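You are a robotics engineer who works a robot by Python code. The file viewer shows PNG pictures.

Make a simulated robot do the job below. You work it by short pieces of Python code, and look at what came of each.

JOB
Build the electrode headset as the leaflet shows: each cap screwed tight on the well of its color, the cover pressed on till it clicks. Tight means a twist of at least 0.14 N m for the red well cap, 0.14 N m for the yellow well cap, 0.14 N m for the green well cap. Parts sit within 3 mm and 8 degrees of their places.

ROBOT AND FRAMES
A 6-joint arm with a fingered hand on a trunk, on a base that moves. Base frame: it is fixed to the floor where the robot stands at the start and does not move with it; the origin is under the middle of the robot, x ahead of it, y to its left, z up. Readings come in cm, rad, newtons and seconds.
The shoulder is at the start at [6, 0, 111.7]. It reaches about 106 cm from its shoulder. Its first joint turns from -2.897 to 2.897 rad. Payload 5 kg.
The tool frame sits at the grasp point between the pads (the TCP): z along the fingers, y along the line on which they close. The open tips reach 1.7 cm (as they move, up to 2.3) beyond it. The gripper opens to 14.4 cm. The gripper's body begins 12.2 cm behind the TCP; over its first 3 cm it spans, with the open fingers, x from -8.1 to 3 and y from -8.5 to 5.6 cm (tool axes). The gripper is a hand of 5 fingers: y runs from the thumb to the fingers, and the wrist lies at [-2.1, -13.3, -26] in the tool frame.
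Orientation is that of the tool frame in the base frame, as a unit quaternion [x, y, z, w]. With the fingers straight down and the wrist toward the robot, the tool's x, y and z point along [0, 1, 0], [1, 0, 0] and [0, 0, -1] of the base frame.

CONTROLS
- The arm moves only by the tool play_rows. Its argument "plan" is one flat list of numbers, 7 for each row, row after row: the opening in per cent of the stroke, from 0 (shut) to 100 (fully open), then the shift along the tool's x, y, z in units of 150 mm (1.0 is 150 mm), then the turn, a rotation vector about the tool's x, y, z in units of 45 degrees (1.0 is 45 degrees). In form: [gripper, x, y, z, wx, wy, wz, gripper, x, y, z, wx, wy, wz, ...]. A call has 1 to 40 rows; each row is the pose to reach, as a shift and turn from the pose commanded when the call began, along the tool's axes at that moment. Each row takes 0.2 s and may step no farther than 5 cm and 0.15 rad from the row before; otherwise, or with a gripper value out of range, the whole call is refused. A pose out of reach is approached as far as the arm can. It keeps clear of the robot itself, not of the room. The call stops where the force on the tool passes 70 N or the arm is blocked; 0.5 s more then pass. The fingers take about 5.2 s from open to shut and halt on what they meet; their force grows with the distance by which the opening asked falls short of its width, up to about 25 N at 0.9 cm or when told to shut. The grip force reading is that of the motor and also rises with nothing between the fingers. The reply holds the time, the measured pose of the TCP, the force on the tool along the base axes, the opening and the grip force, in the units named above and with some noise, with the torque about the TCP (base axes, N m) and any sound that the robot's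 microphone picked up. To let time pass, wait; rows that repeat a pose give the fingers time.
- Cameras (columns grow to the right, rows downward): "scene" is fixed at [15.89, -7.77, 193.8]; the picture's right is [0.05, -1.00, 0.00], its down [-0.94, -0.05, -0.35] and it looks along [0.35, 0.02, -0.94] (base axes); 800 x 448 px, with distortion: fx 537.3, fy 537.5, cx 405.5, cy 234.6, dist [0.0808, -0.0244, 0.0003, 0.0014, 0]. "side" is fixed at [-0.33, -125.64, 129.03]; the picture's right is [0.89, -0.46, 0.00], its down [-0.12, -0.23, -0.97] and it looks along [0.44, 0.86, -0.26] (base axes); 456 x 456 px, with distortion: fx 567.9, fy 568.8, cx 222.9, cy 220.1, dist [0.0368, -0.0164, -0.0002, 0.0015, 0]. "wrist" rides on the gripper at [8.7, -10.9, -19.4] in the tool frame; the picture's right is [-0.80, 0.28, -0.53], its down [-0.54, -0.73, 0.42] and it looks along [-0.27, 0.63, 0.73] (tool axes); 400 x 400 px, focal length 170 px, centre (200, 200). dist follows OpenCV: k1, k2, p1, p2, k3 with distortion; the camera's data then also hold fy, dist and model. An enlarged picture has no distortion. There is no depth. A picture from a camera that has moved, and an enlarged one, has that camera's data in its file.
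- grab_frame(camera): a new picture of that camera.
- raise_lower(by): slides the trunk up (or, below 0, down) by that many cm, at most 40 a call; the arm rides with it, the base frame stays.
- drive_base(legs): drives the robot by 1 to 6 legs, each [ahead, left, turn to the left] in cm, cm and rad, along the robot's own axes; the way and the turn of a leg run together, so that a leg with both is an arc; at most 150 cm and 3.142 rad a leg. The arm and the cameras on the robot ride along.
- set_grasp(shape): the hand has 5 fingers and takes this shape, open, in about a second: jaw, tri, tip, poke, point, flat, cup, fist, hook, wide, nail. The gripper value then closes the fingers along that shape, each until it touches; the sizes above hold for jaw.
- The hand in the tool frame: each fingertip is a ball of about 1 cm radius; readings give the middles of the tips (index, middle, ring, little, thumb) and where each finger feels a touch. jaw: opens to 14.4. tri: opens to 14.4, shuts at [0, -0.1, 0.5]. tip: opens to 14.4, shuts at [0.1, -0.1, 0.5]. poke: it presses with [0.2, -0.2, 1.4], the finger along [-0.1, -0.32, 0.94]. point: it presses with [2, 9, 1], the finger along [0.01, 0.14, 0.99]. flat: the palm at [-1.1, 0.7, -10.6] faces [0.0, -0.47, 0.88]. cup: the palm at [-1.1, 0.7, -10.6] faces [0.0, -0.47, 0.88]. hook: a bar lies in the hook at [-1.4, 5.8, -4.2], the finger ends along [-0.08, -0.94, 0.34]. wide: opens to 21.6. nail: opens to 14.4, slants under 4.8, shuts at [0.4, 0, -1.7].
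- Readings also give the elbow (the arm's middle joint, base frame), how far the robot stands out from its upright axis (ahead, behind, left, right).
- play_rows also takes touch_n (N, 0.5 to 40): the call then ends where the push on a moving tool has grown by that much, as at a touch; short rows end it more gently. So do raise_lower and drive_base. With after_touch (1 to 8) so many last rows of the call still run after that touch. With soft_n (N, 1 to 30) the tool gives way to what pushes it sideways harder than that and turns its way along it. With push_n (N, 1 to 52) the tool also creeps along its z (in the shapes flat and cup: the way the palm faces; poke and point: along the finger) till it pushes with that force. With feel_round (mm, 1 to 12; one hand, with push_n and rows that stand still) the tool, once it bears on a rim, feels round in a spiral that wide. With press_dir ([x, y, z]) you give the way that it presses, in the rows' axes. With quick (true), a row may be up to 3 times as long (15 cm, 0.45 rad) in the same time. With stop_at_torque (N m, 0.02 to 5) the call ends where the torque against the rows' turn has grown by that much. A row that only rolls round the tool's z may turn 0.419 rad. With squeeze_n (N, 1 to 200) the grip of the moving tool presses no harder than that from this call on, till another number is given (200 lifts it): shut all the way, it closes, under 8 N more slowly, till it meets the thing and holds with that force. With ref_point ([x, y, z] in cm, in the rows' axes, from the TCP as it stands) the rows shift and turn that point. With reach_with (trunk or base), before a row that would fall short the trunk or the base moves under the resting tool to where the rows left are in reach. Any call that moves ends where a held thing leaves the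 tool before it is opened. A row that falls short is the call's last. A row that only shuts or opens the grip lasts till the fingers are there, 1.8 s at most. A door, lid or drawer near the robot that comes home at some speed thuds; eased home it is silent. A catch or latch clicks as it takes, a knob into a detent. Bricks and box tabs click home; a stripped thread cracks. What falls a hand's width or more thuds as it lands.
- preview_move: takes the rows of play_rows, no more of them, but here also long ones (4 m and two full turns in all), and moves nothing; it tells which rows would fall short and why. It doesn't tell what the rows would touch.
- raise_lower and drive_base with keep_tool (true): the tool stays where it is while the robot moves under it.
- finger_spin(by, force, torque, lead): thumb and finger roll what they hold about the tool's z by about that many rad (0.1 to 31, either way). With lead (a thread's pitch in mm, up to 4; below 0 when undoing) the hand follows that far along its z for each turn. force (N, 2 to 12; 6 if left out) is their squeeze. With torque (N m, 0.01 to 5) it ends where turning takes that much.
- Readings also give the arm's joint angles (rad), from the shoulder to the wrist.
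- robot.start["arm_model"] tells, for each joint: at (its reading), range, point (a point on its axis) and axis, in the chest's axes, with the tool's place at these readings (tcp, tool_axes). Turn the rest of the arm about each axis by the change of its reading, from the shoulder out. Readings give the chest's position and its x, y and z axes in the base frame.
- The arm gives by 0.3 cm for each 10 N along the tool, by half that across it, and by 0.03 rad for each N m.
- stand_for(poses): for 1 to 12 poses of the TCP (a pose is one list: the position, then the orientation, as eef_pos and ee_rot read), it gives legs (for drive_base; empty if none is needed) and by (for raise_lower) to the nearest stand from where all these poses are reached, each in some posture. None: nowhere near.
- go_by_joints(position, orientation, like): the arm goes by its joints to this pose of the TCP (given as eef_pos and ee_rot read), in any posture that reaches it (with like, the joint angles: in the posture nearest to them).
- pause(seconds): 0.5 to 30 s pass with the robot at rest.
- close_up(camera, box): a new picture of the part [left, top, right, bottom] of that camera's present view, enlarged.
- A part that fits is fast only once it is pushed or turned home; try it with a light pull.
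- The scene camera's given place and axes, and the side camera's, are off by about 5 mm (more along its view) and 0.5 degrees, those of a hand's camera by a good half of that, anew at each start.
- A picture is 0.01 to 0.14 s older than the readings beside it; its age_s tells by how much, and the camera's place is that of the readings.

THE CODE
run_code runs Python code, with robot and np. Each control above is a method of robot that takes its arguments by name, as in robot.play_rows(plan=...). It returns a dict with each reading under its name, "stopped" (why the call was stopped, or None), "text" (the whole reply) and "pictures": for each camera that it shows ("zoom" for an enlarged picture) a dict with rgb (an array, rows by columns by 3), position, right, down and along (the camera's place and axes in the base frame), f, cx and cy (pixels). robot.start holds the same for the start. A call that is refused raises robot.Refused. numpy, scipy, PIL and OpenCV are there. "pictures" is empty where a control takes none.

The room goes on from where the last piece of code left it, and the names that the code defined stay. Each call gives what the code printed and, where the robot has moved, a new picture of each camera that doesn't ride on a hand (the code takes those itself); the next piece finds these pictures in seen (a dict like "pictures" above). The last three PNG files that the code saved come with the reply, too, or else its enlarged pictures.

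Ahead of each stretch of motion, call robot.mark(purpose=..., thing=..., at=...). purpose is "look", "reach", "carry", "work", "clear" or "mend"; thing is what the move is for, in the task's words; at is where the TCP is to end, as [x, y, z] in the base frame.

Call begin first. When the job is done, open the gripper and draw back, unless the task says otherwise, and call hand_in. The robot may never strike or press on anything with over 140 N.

Request:
begin()

```text
The code runs in /workdir/runs/start0.
clock: 0.0
eef_pos: [31.31, -39.1, 116.03]
ee_rot: [0.707, 0.707, 0.0, 0.001]
ft_force: [0.0, -0.2, 0.1]
wrist_torque: [-0.01, -0.02, 0.01]
grip_width: 14.39
gripper_force: 0.0
shape: jaw
fingertips: [[0.93, 8.12, 0.44], [-1.58, 8.21, 0.64], [-3.96, 8.31, -0.01], [-6.14, 7.95, -2.54], [0.02, -8.33, 0.35]]
joint angles: [1.288, -0.054, 0.0, 1.845, 0.243, 1.452, -1.897]
elbow: [6.46, -1.89, 147.24]
trunk travel left (down, up): [-52.6, 6.4]
robot x, y, heading: [-0.26, -0.21, 0.002]
stands out: [42.1, 31.9, 31.9, 48.0]
chest position: [-0.07, 0.01, 111.6]
chest axes: [[1.0, 0.0, 0.0], [0.0, 1.0, 0.0006], [0.0, -0.0006, 1.0]]
at 0 s; pictures: scene, side
```

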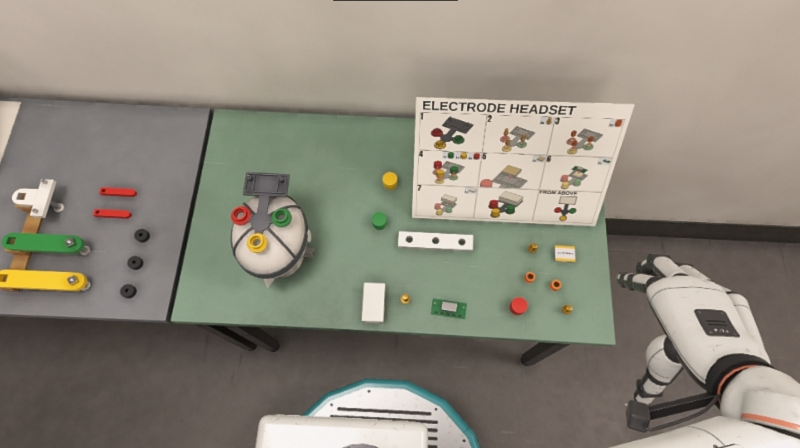

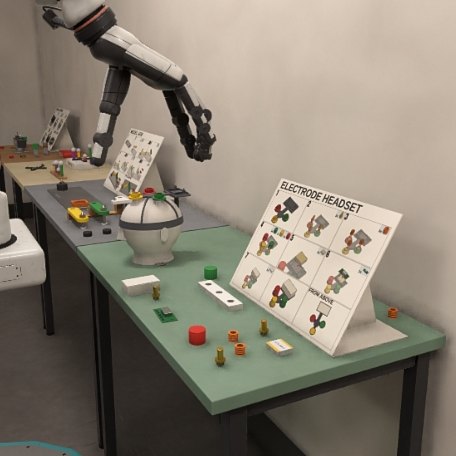

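```python
from PIL import Image
import json
def save(p,name):
    Image.fromarray(p['rgb']).save(name)
print(robot.start.keys())
print(robot.start['arm_model'])
r=robot.close_up(camera='scene',box=[405,90,640,230])
print(r['text']); z=r['pictures']['zoom']; print({k:(v if k!='rgb' else v.shape) for k,v in z.items()})
save(z,'a.png')
r=robot.close_up(camera='side',box=[225,170,410,355])
save(r['pictures']['zoom'],'b.png')
```

```text
dict_keys(['stopped', 'text', 'clock', 'eef_pos', 'ee_rot', 'ft_force', 'wrist_torque', 'grip_width', 'gripper_force', 'shape', 'fingertips', 'joint angles', 'elbow', 'trunk travel left (down, up)', 'robot x, y, heading', 'stands out', 'chest position', 'chest axes', 'pictures', 'arm_model'])
{'at': [1.28805, -0.05393, 0.0, 1.84464, 0.2426, 1.45299, -1.897], 'range': [[-2.86234, 2.86234], [-1.46608, 2.05949], [0.0, 0.0], [0.03491, 2.56563], [-2.86234, 2.86234], [-2.86234, 2.86234], [-3.00197, 3.00197]], 'point': [[6.0, 0.05, -17.14], [6.0, 0.06, 0.02], [5.84, 0.62, 10.62], [6.55, -1.84, 35.56], [10.37, -14.97, 36.52], [17.96, -41.11, 30.44], [22.17, -41.12, 24.85]], 'axis': [[0.0, -0.0006, -1.0], [0.9603, 0.2789, -0.0001], [0.0, 0.0, 0.0], [0.9603, 0.2789, -0.0001], [0.2722, -0.9373, -0.2177], [0.956, -0.2778, 0.094], [0.6015, -0.0007, -0.7988]], 'slides': [False, False, False, False, False, False, False], 'tcp': [31.29, -39.0, 4.42], 'tool_axes': [[0.0005, 1.0, -0.0006], [1.0, -0.0005, -0.0003], [-0.0003, -0.0006, -1.0]]}
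3.22 times; it has an f, cx and cy of its own
{'position': array([ 15.89,  -7.77, 193.8 ]), 'right': array([ 0.0531, -0.9986,  0.    ]), 'down': array([-0.9364, -0.0497, -0.3474]), 'along': array([ 0.3469,  0.0184, -0.9377]), 'f': 1728.5, 'cx': 29.6, 'cy': 462.5, 'age_s': 0.138, 'rgb': (448, 800, 3)}
at 0 s; pictures: a.png, b.png
```

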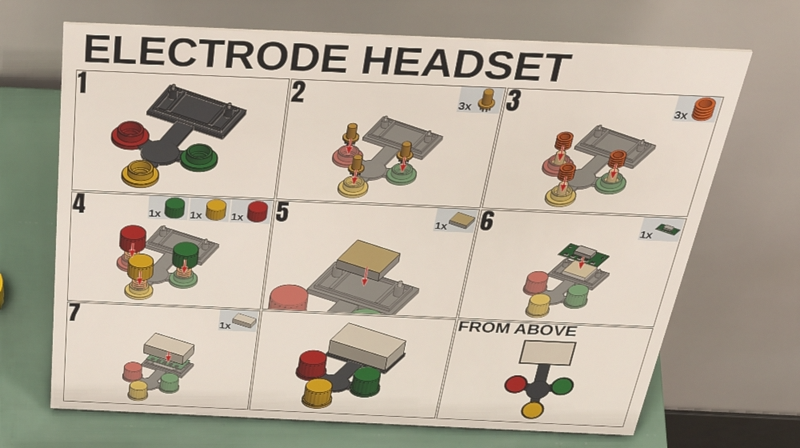

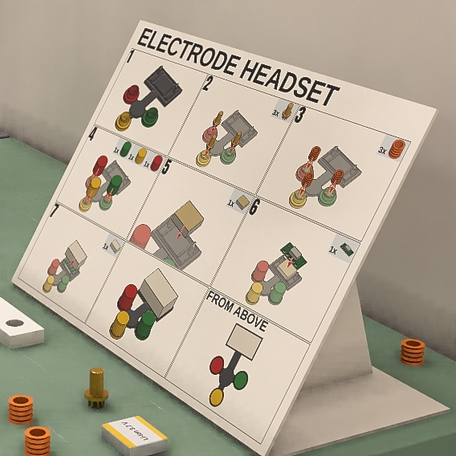

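```python
def zoom(cam,box,name=None,up=1):
    r=robot.close_up(camera=cam,box=list(box)); z=r['pictures']['zoom']
    if name:
        im=Image.fromarray(z['rgb'])
        if up!=1: im=im.resize((int(im.width*up),int(im.height*up)),Image.LANCZOS)
        im.save(name)
    return z
zoom('scene',[415,110,550,160],'a.png',1.6)
zoom('scene',[500,110,635,160],'b.png',1.6)
zoom('scene',[415,145,550,195],'c.png',1.6)
```

```text
at 0 s; pictures: a.png, b.png, c.png
```

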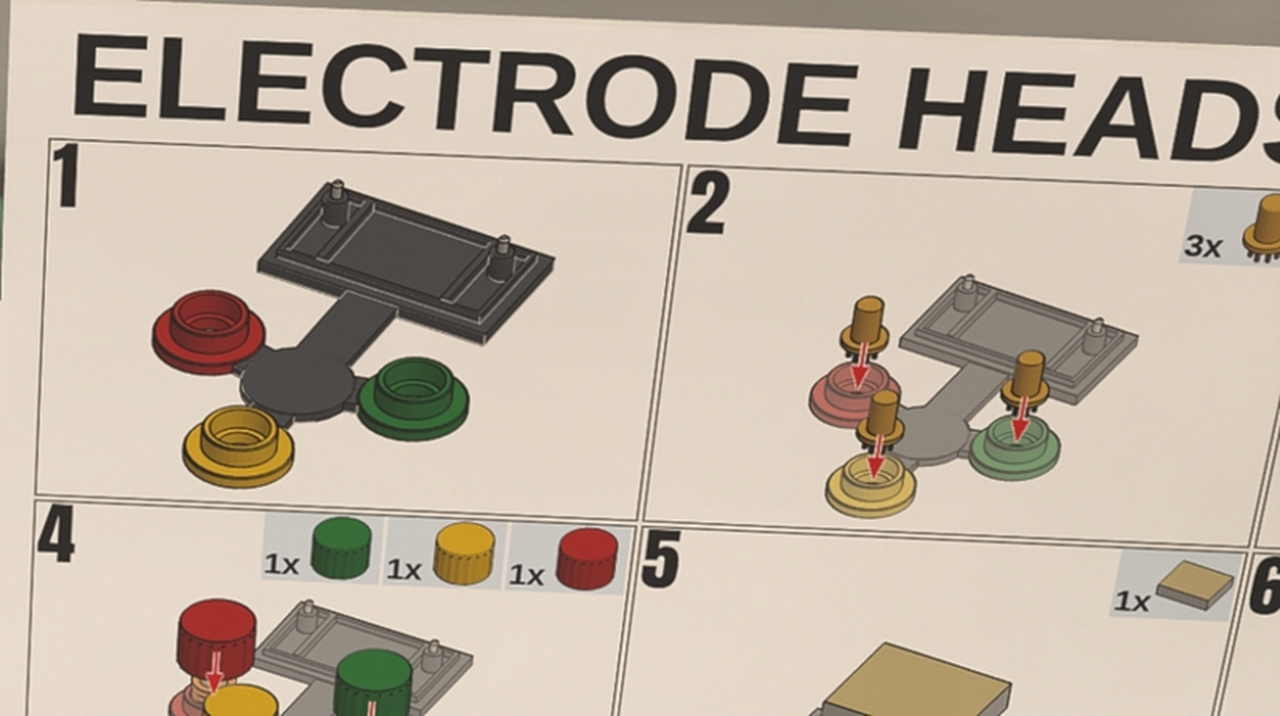

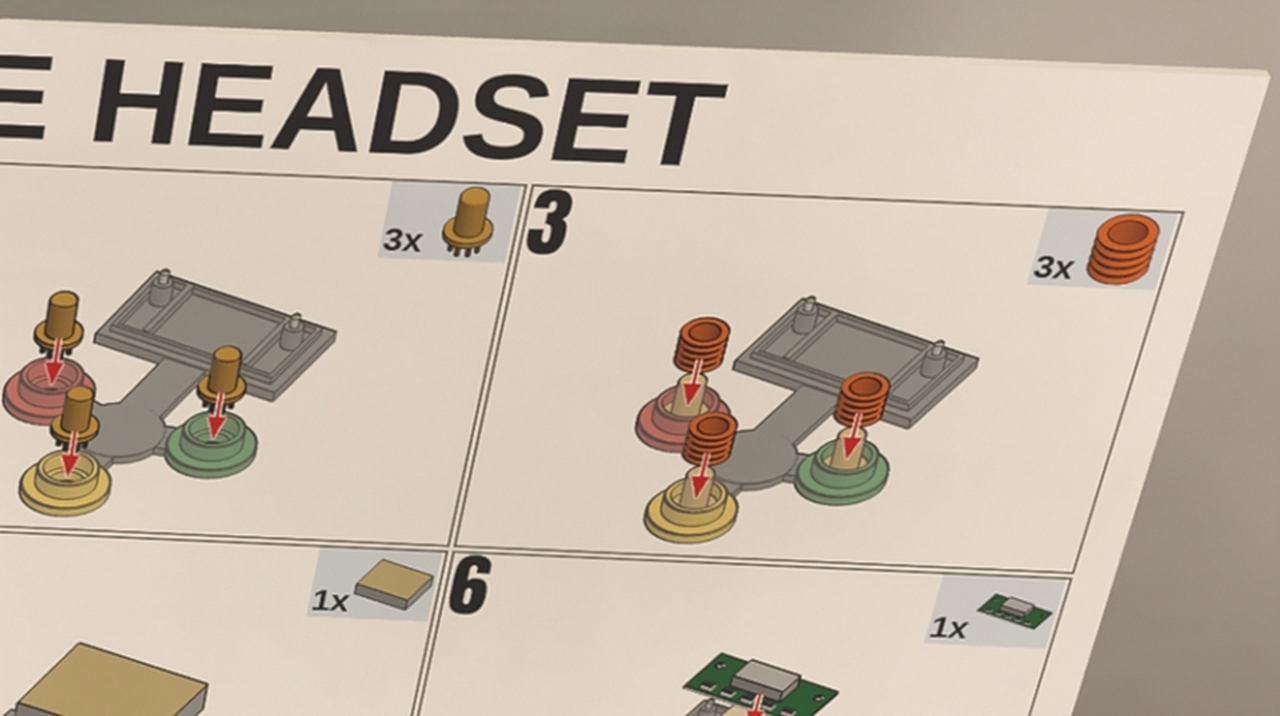

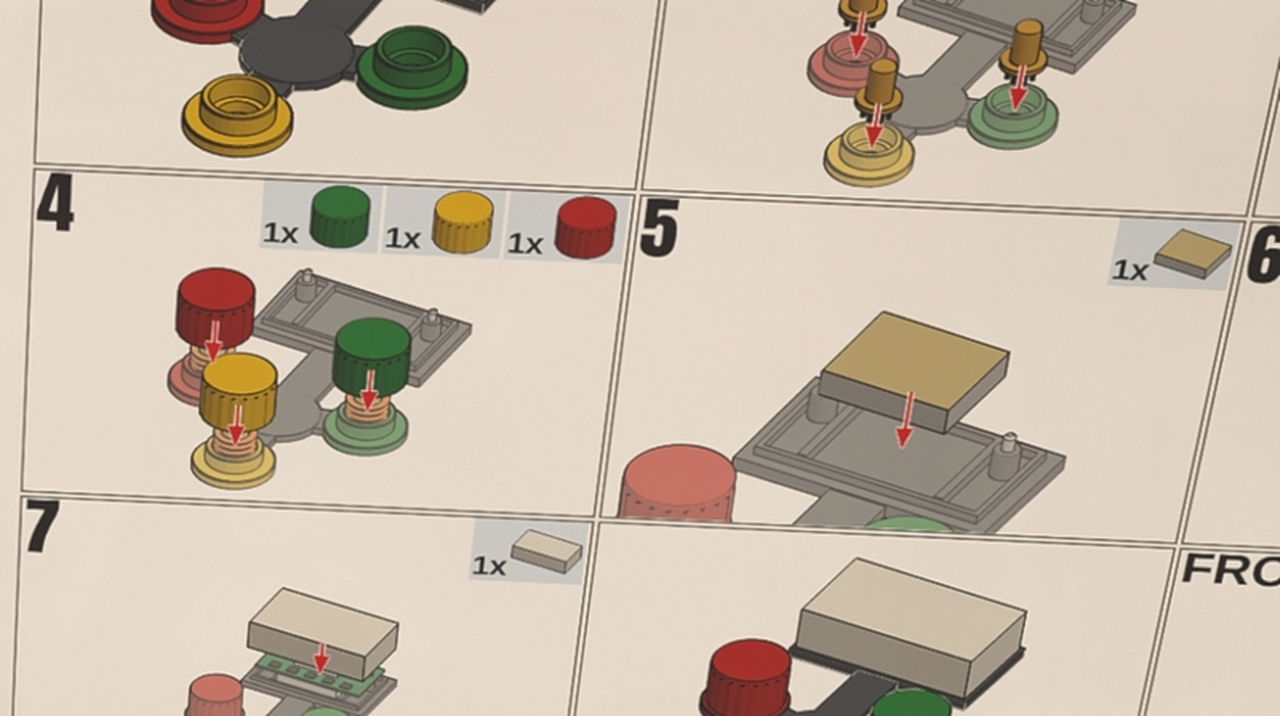

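```python
zoom('scene',[490,145,625,195],'a.png',1.8)
zoom('scene',[410,175,545,225],'b.png',1.6)
zoom('scene',[205,165,330,265],'c.png',1.8)
```

```text
at 0 s; pictures: a.png, b.png, c.png
```

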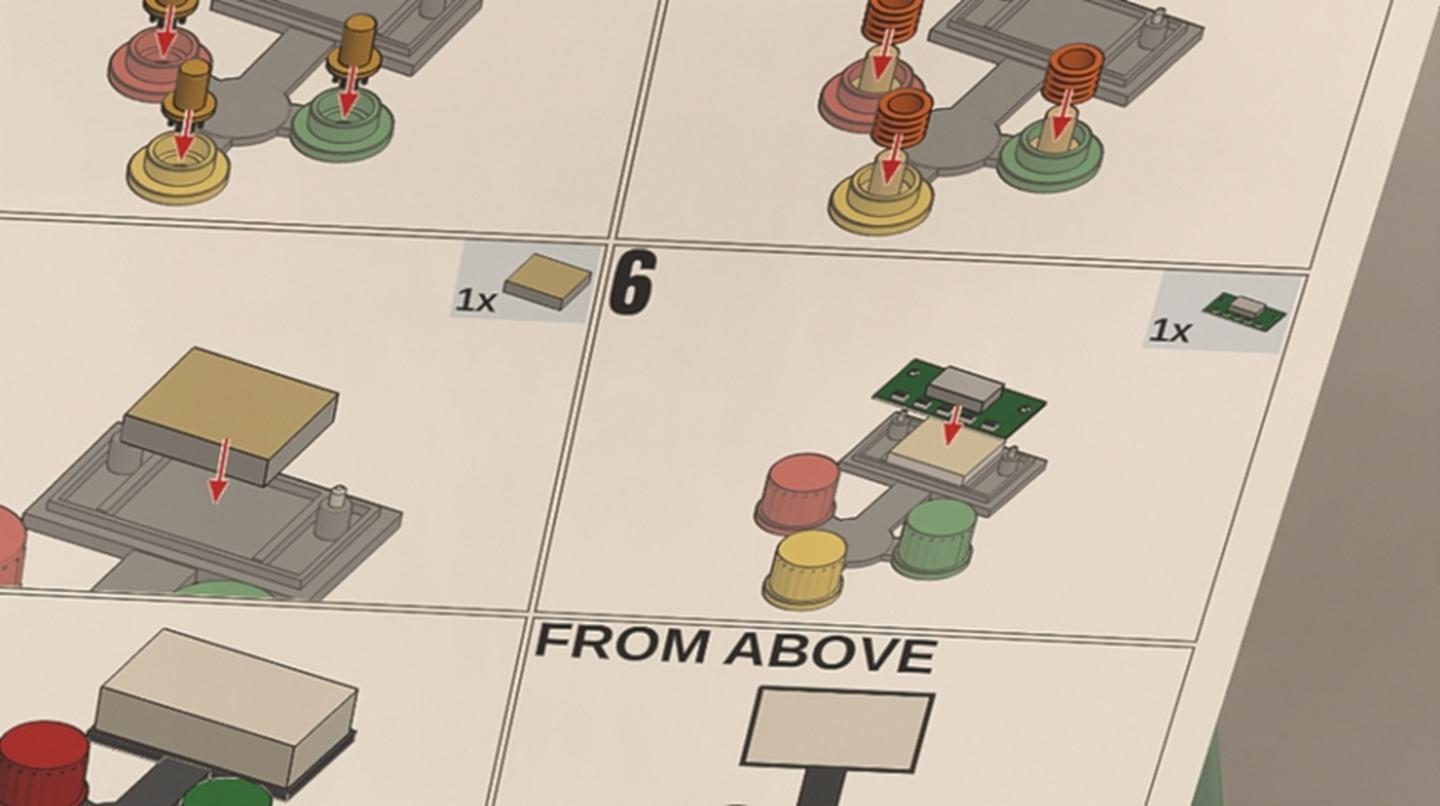

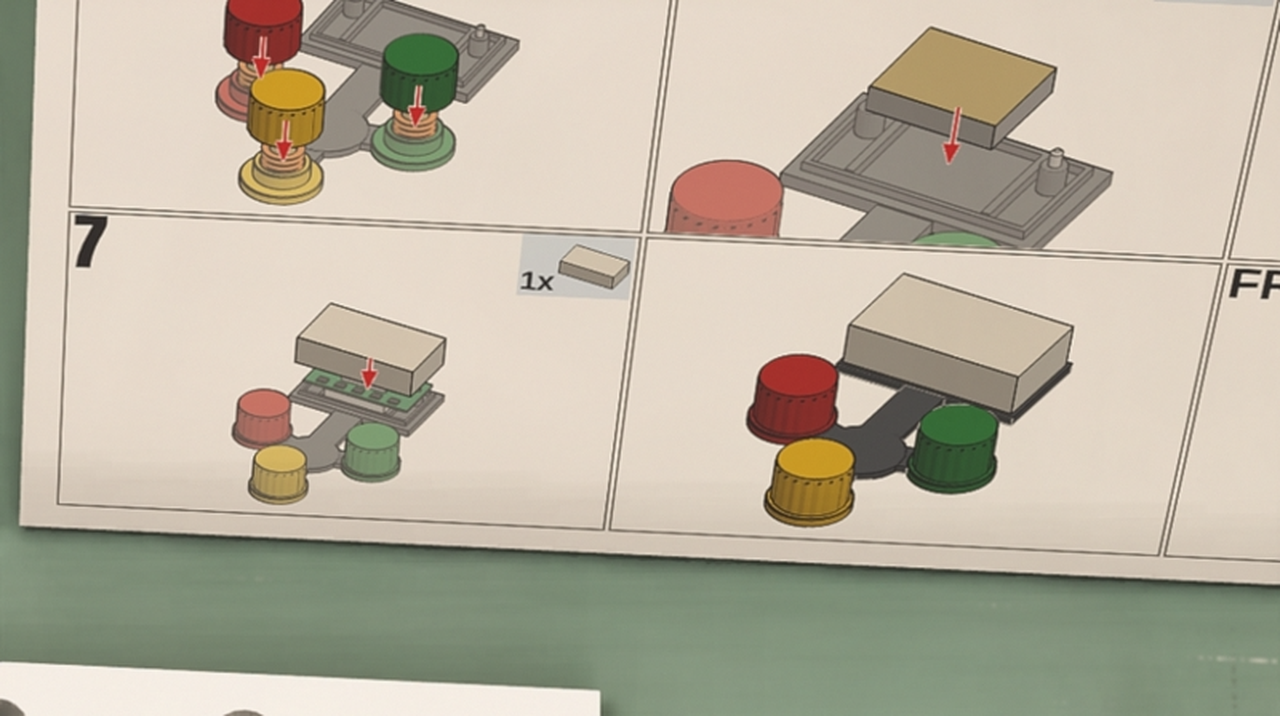

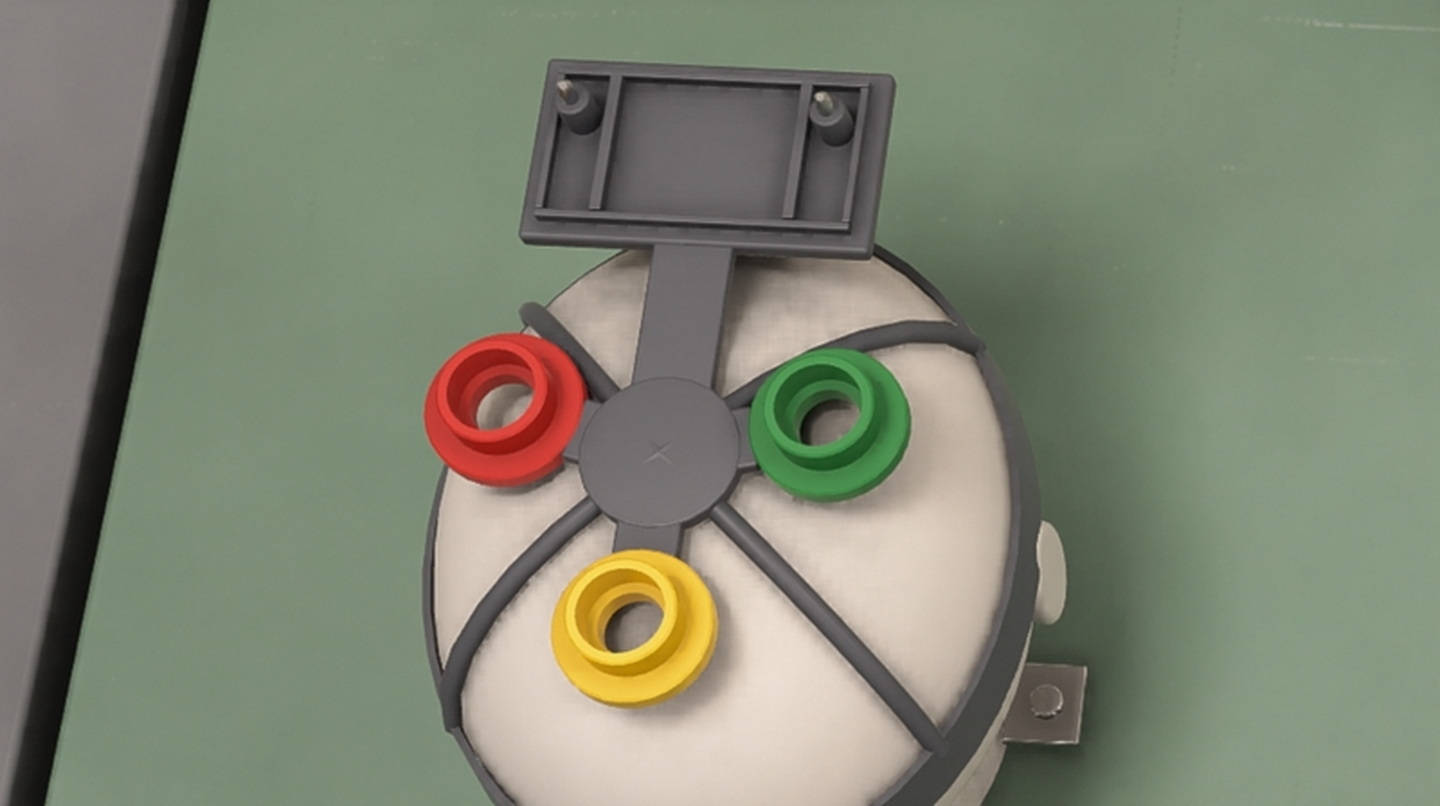

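```python
zoom('scene',[490,235,620,325],'a.png',1.8)
zoom('scene',[350,270,480,335],'b.png',1.8)
zoom('scene',[355,165,485,260],'c.png',1.8)
```

```text
at 0 s; pictures: a.png, b.png, c.png
```

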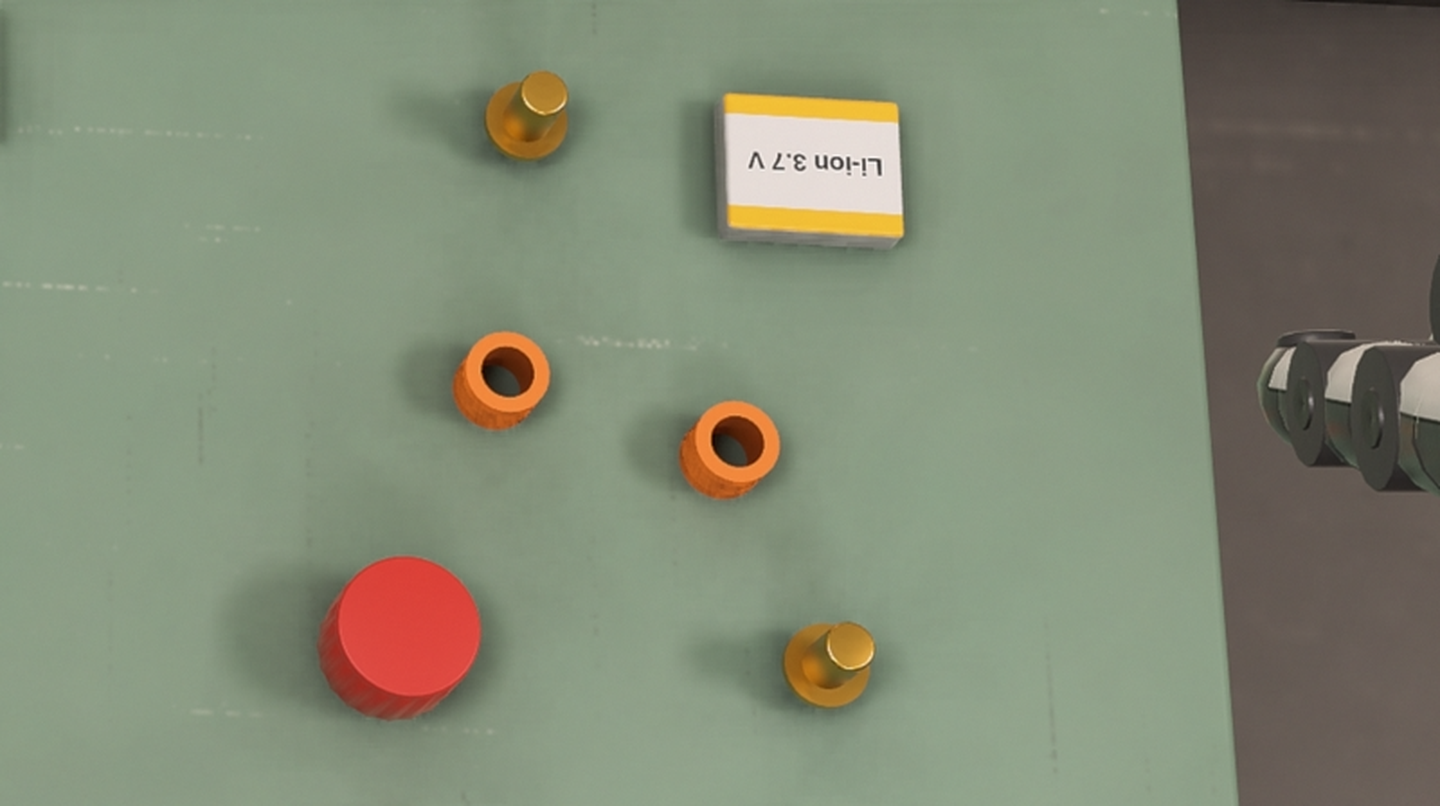

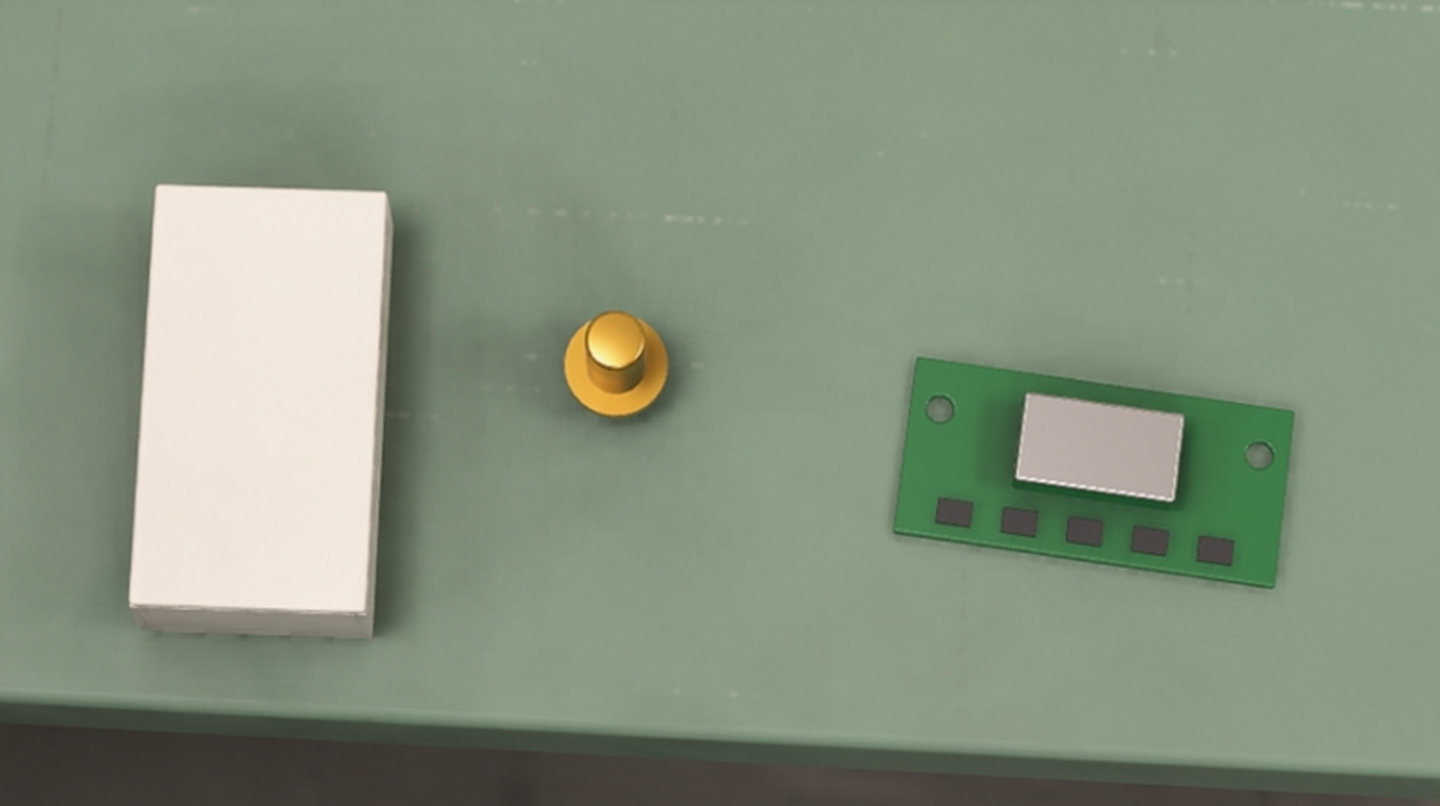

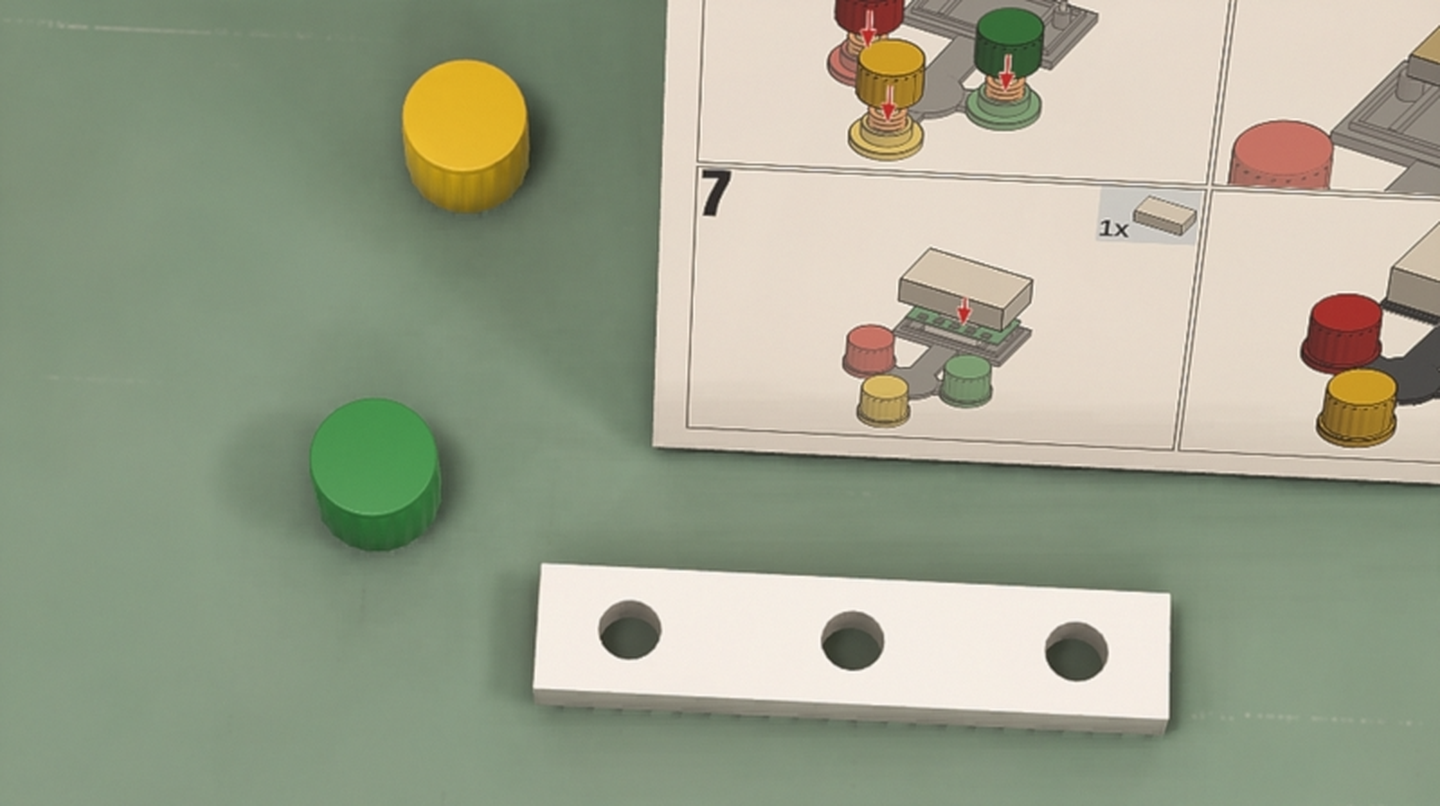

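```python
zoom('side',[105,170,200,270],'a.png',2.4)
zoom('side',[180,290,300,390],'b.png',2.4)
zoom('side',[115,250,245,350],'c.png',2.4)
```

```text
at 0 s; pictures: a.png, b.png, c.png
```

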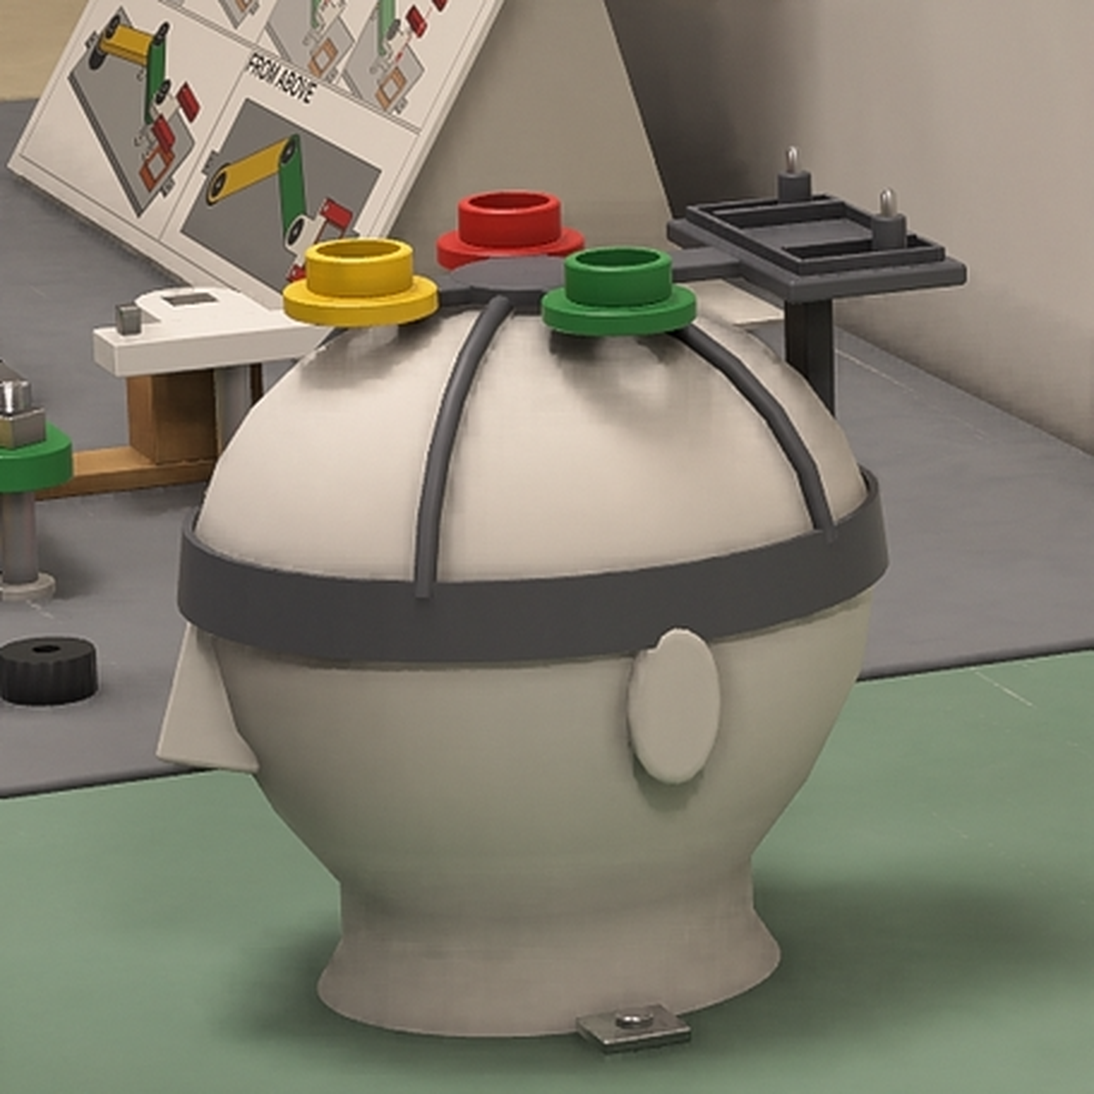

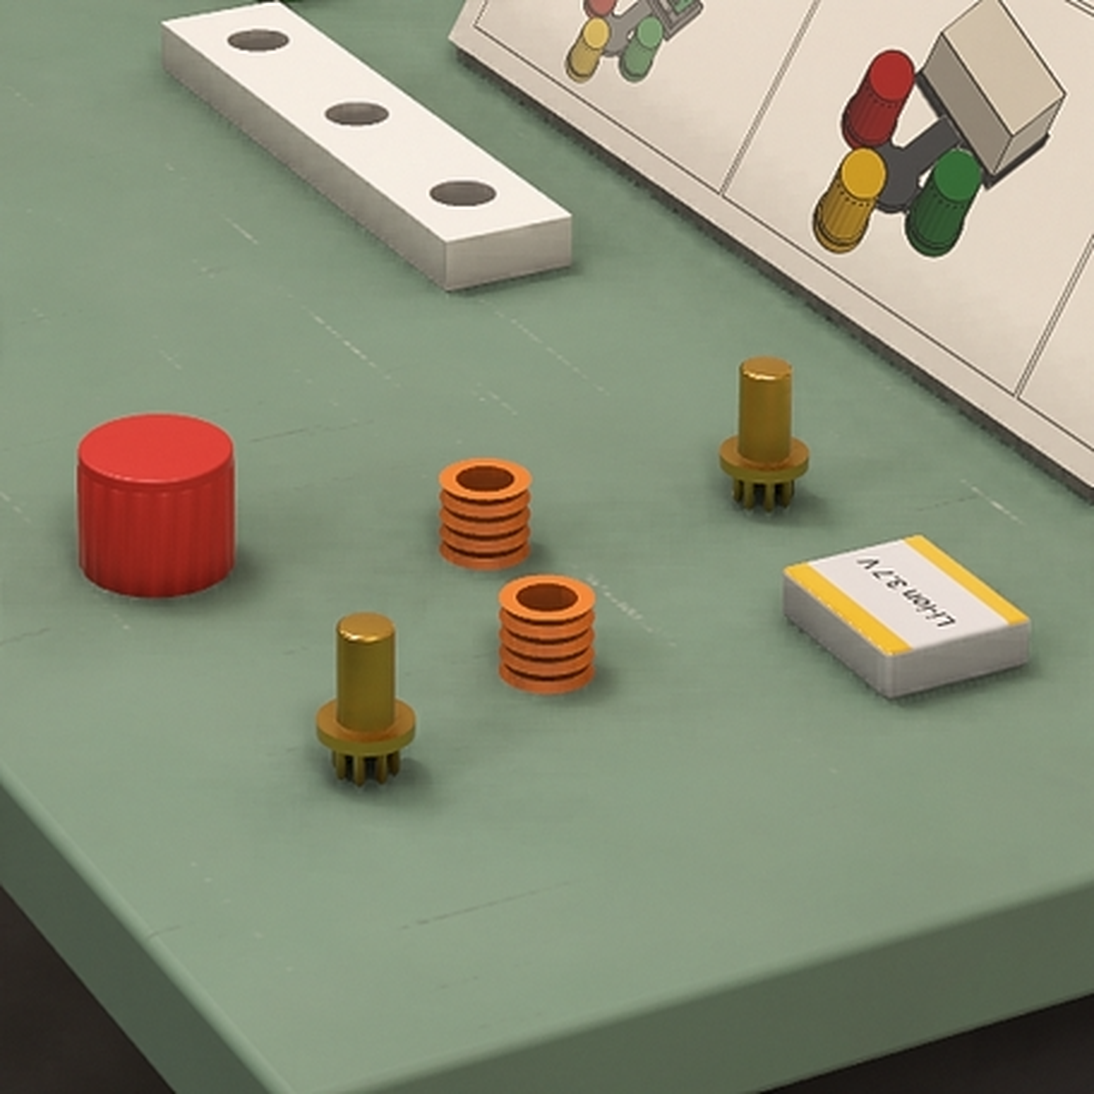

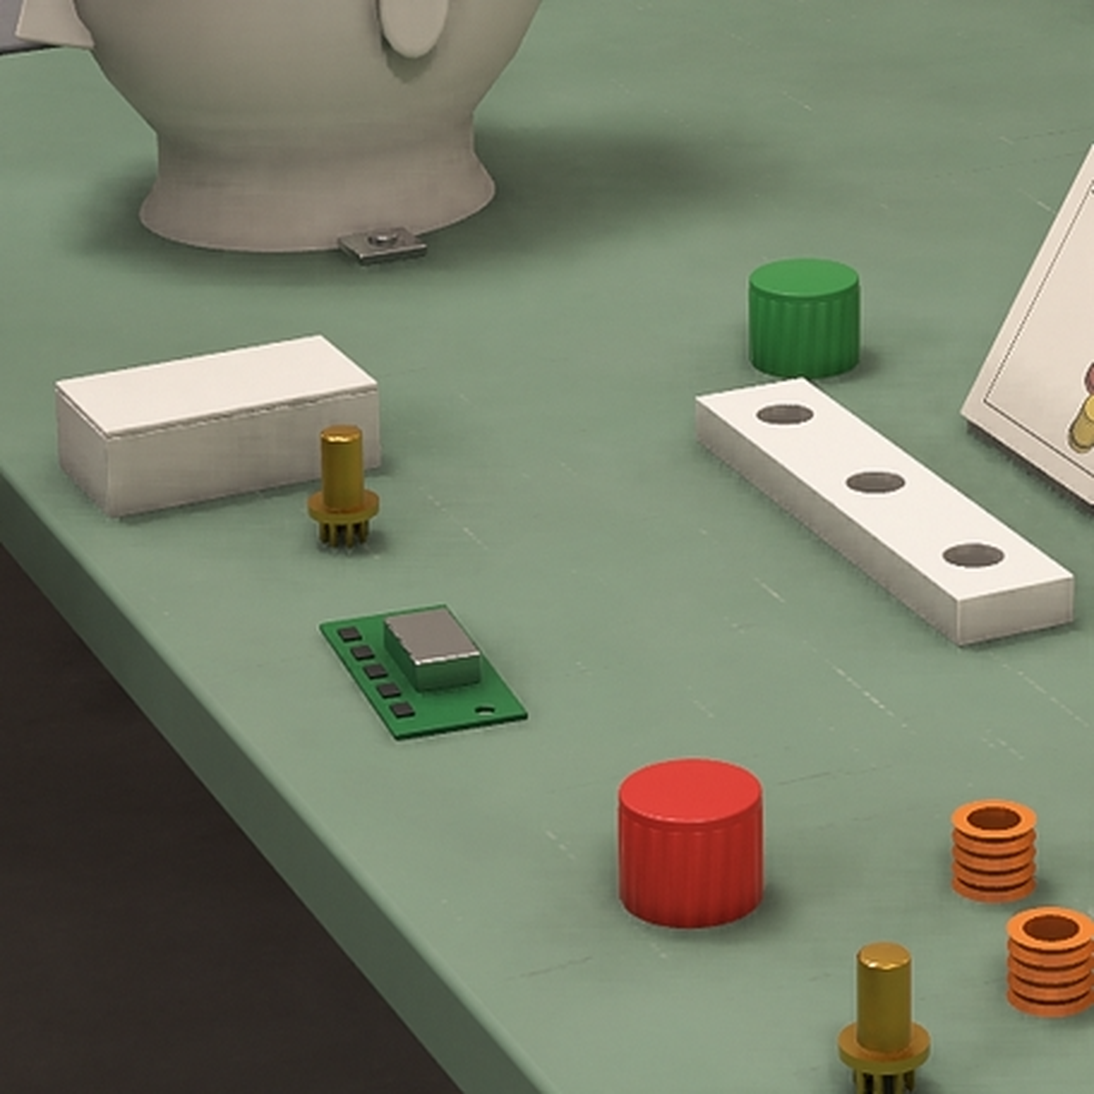

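```python
zoom('side',[320,260,456,396],'a.png',2.4)
zoom('side',[60,0,240,180],'b.png',2.0)
w=robot.grab_frame(camera='wrist'); print(w['text']); p=w['pictures']['wrist']; print({k:(v if k!='rgb' else v.shape) for k,v in p.items()})
Image.fromarray(p['rgb']).resize((1000,1000),Image.LANCZOS).save('c.png')
for k,p in robot.start['pictures'].items(): print(k,{k:(v if k!='rgb' else v.shape) for k,v in p.items()})
```

```text
taken
{'position': array([ 20.48, -30.25, 135.2 ]), 'right': array([ 0.2845, -0.7967,  0.5332]), 'down': array([-0.7253, -0.5426, -0.4237]), 'along': array([ 0.6269, -0.2662, -0.7322]), 'f': 169.5, 'cx': 200.0, 'cy': 200.0, 'age_s': 0.11, 'rgb': (400, 400, 3)}
scene {'position': array([ 15.89,  -7.77, 193.8 ]), 'right': array([ 0.0531, -0.9986,  0.    ]), 'down': array([-0.9364, -0.0497, -0.3474]), 'along': array([ 0.3469,  0.0184, -0.9377]), 'f': 537.3, 'cx': 405.5, 'cy': 234.6, 'fy': 537.5, 'dist': array([ 0.0808, -0.0244,  0.0003,  0.0014,  0.    ]), 'model': 'radial', 'age_s': 0.138, 'rgb': (448, 800, 3)}
wrist {'position': array([ 20.48, -30.25, 135.2 ]), 'right': array([ 0.2845, -0.7967,  0.5332]), 'down': array([-0.7253, -0.5426, -0.4237]), 'along': array([ 0.6269, -0.2662, -0.7322]), 'f': 169.5, 'cx': 200.0, 'cy': 200.0, 'age_s': 0.11, 'rgb': (400, 400, 3)}
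side {'position': array([  -0.33, -125.64,  129.03]), 'right': array([ 0.8884, -0.459 ,  0.    ]), 'down': array([-0.1179, -0.2282, -0.9664]), 'along': array([ 0.4436,  0.8586, -0.2569]), 'f': 567.9, 'cx': 222.9, 'cy': 220.1, 'fy': 568.8, 'dist': array([ 0.0368, -0.0164, -0.0002,  0.0015,  0.    ]), 'model': 'radial', 'age_s': 0.135, 'rgb': (456, 456, 3)}
at 0 s; pictures: a.png, b.png, c.png
```

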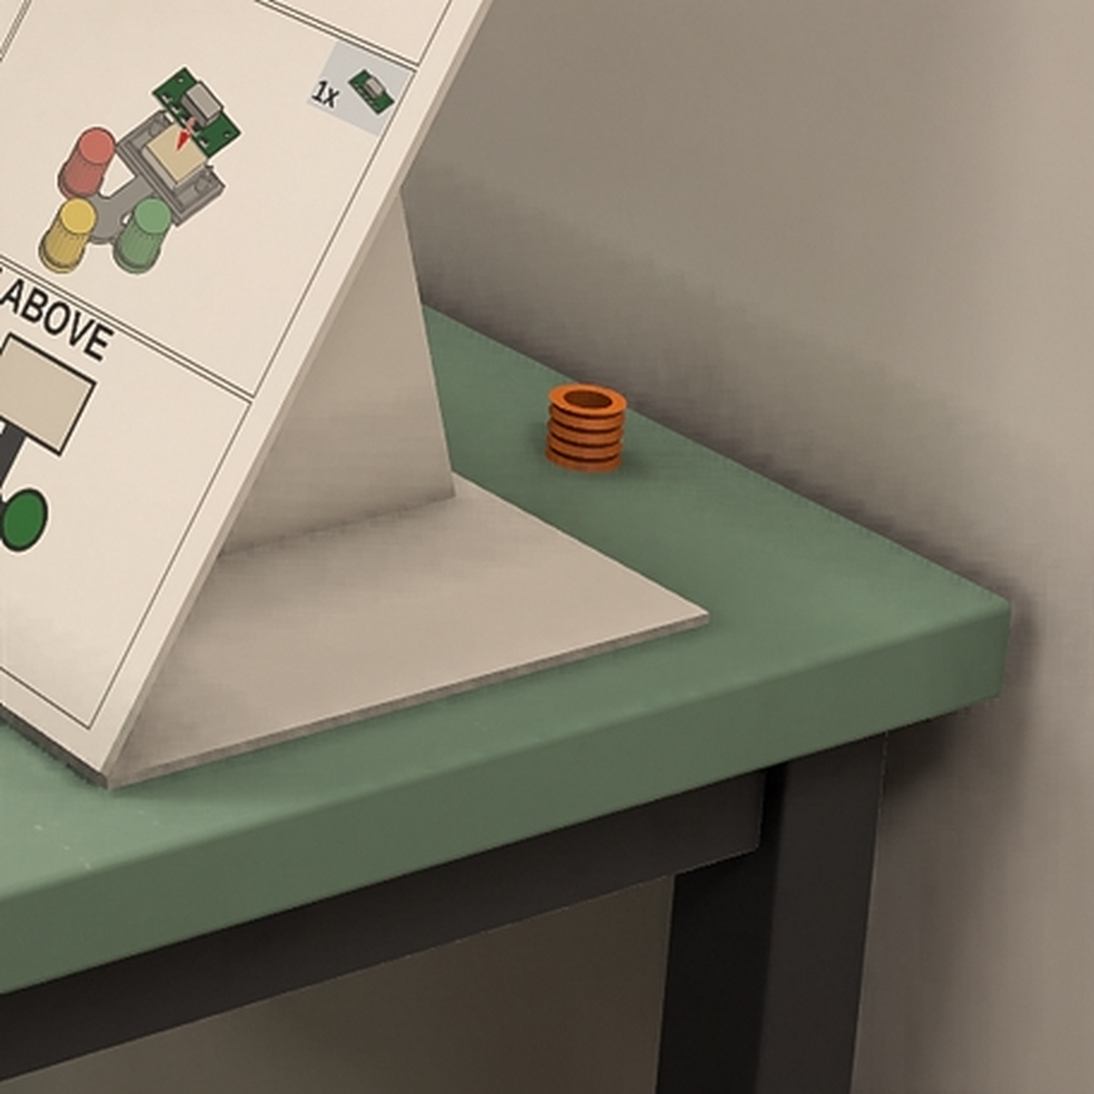

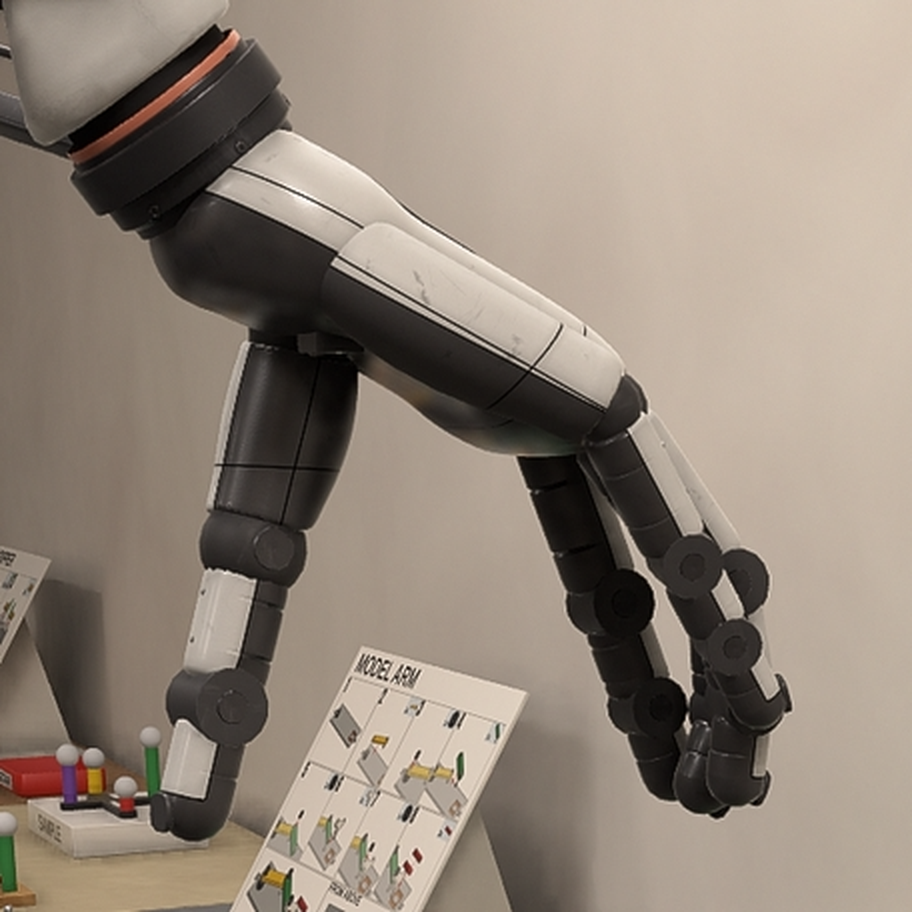

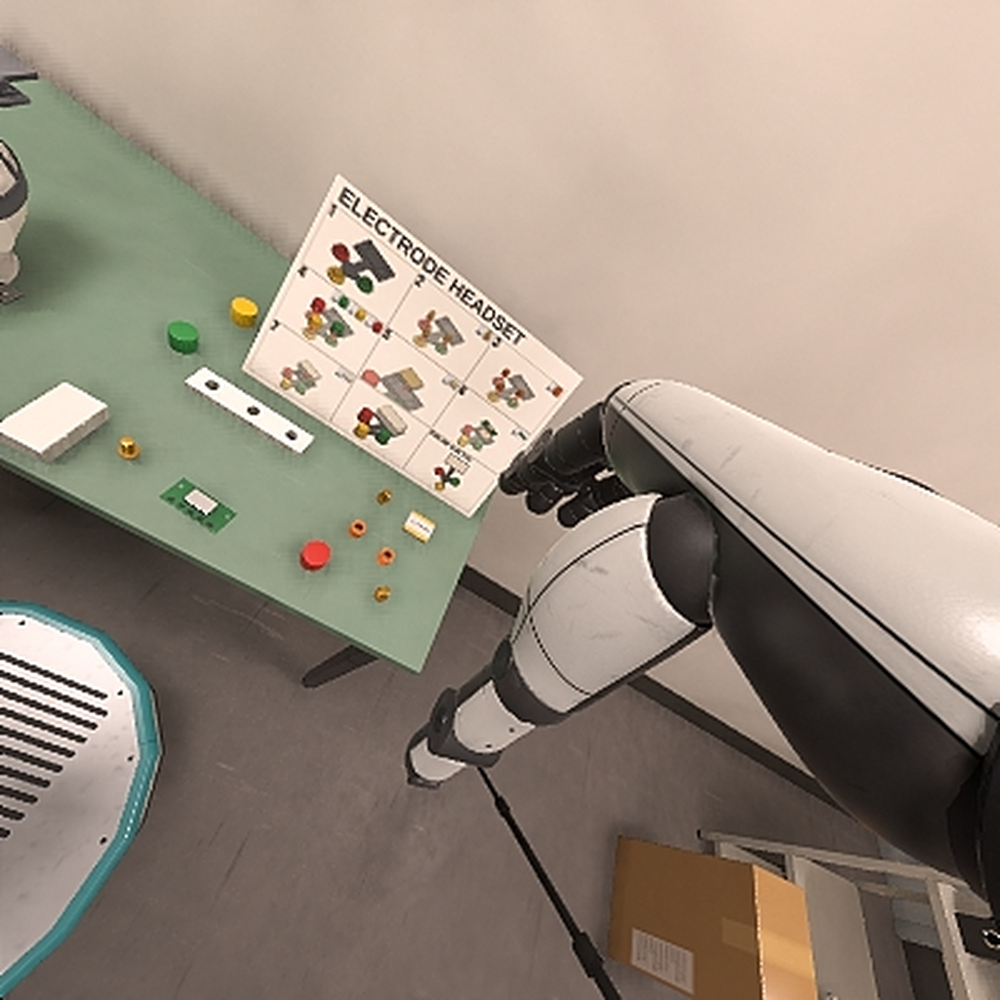

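```python
import cv2, pickle
from scipy.spatial.transform import Rotation as Rot
from scipy.optimize import least_squares
np.set_printoptions(precision=3,suppress=True,linewidth=160)
def camR(p): return np.array([p['right'],p['down'],p['along']]).T
def ray(p,u,v):
    if 'dist' in p:
        K=np.array([[p['f'],0,p['cx']],[0,p['fy'],p['cy']],[0,0,1]])
        x,y=cv2.undistortPoints(np.array([[[u,v]]],float),K,np.array(p['dist']))[0,0]
    else: x,y=(u-p['cx'])/p['f'],(v-p['cy'])/p['f']
    d=camR(p)@np.array([x,y,1.]); return np.array(p['position'],float),d/np.linalg.norm(d)
def proj(p,X):
    X=np.atleast_2d(X); c=(X-p['position'])@camR(p)
    if 'dist' in p:
        K=np.array([[p['f'],0,p['cx']],[0,p['fy'],p['cy']],[0,0,1]])
        return cv2.projectPoints(c.astype(float),np.zeros(3),np.zeros(3),K,np.array(p['dist']))[0][:,0]
    return np.c_[p['f']*c[:,0]/c[:,2]+p['cx'],p['f']*c[:,1]/c[:,2]+p['cy']]
def tri(rays):
    A=np.zeros((3,3));b=np.zeros(3)
    for o,d in rays:
        M=np.eye(3)-np.outer(d,d);A+=M;b+=M@o
    X=np.linalg.solve(A,b)
    return X,[float(np.linalg.norm((np.eye(3)-np.outer(d,d))@(X-o))) for o,d in rays]
def onz(p,u,v,z):
    o,d=ray(p,u,v); return o+d*(z-o[2])/d[2]
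S0=robot.start['pictures']['scene'];D0=robot.start['pictures']['side'];W0=robot.start['pictures']['wrist']
for n,a,b,c in [('tableFR',(615,343),(212,403),(420,670)),('leafTR',(634,104),(402,213),(582,378)),('leafTL',(416,97),(281,178),(338,175)),('leafBL',(413,218),(230,284),(244,368)),('leafBR',(597,224),(331,355),(470,516)),('redcap',(519,305),(197,330),(315,552)),('yellowwell',(256,241),(135,192),None),('greenwell',(281,215),(158,193),None),('redwell',(239,214),(149,189),None)]:
    rs=[ray(S0,*a),ray(D0,*b)]
    print(n,tri(rs), tri(rs+[ray(W0,c[0]/2.5,c[1]/2.5)]) if c else '')
```

```text
tableFR (array([ 36.572, -51.381,  76.1  ]), [0.534449510806097, 0.5344495108061097]) (array([ 36.905, -50.766,  75.74 ]), [0.9053237633915427, 0.5877627356853405, 0.7916748019287939])
leafTR (array([ 78.225, -48.416, 102.956]), [0.5891572244751931, 0.5891572244751987]) (array([ 78.441, -47.994, 102.616]), [0.969345630308977, 0.3382338045212185, 0.6874529594468033])
leafTL (array([ 78.369,  -6.326, 102.538]), [0.48584435866823256, 0.48584435866822734]) (array([ 78.355,  -6.112, 102.456]), [0.6460093241603432, 0.35086003117565323, 0.331160160957892])
leafBL (array([63.248, -6.942, 76.647]), [0.22634919876653944, 0.22634919876652604]) (array([63.352, -6.542, 76.747]), [0.4772607424895021, 0.3449374525265193, 0.5953968955588664])
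leafBR (array([ 63.048, -48.931,  77.356]), [0.8611273892423641, 0.8611273892423676]) (array([ 63.396, -48.239,  76.969]), [1.2919149354435244, 0.728493815505431, 0.9033654143438599])
redcap (array([ 43.191, -30.809,  78.747]), [0.3375682317443076, 0.33756823174429457]) (array([ 43.372, -30.169,  78.608]), [0.7772880000502116, 0.34432672091255384, 0.764433802191482])
yellowwell (array([49.052, 22.804, 96.056]), [0.16261243347737608, 0.16261243347735535]) 
greenwell (array([54.489, 18.797, 96.07 ]), [0.3393330438753065, 0.33933304387530544]) 
redwell (array([54.675, 27.086, 95.57 ]), [0.12489912935512196, 0.12489912935512137])
at 0 s; pictures: none, as the robot has not moved
```

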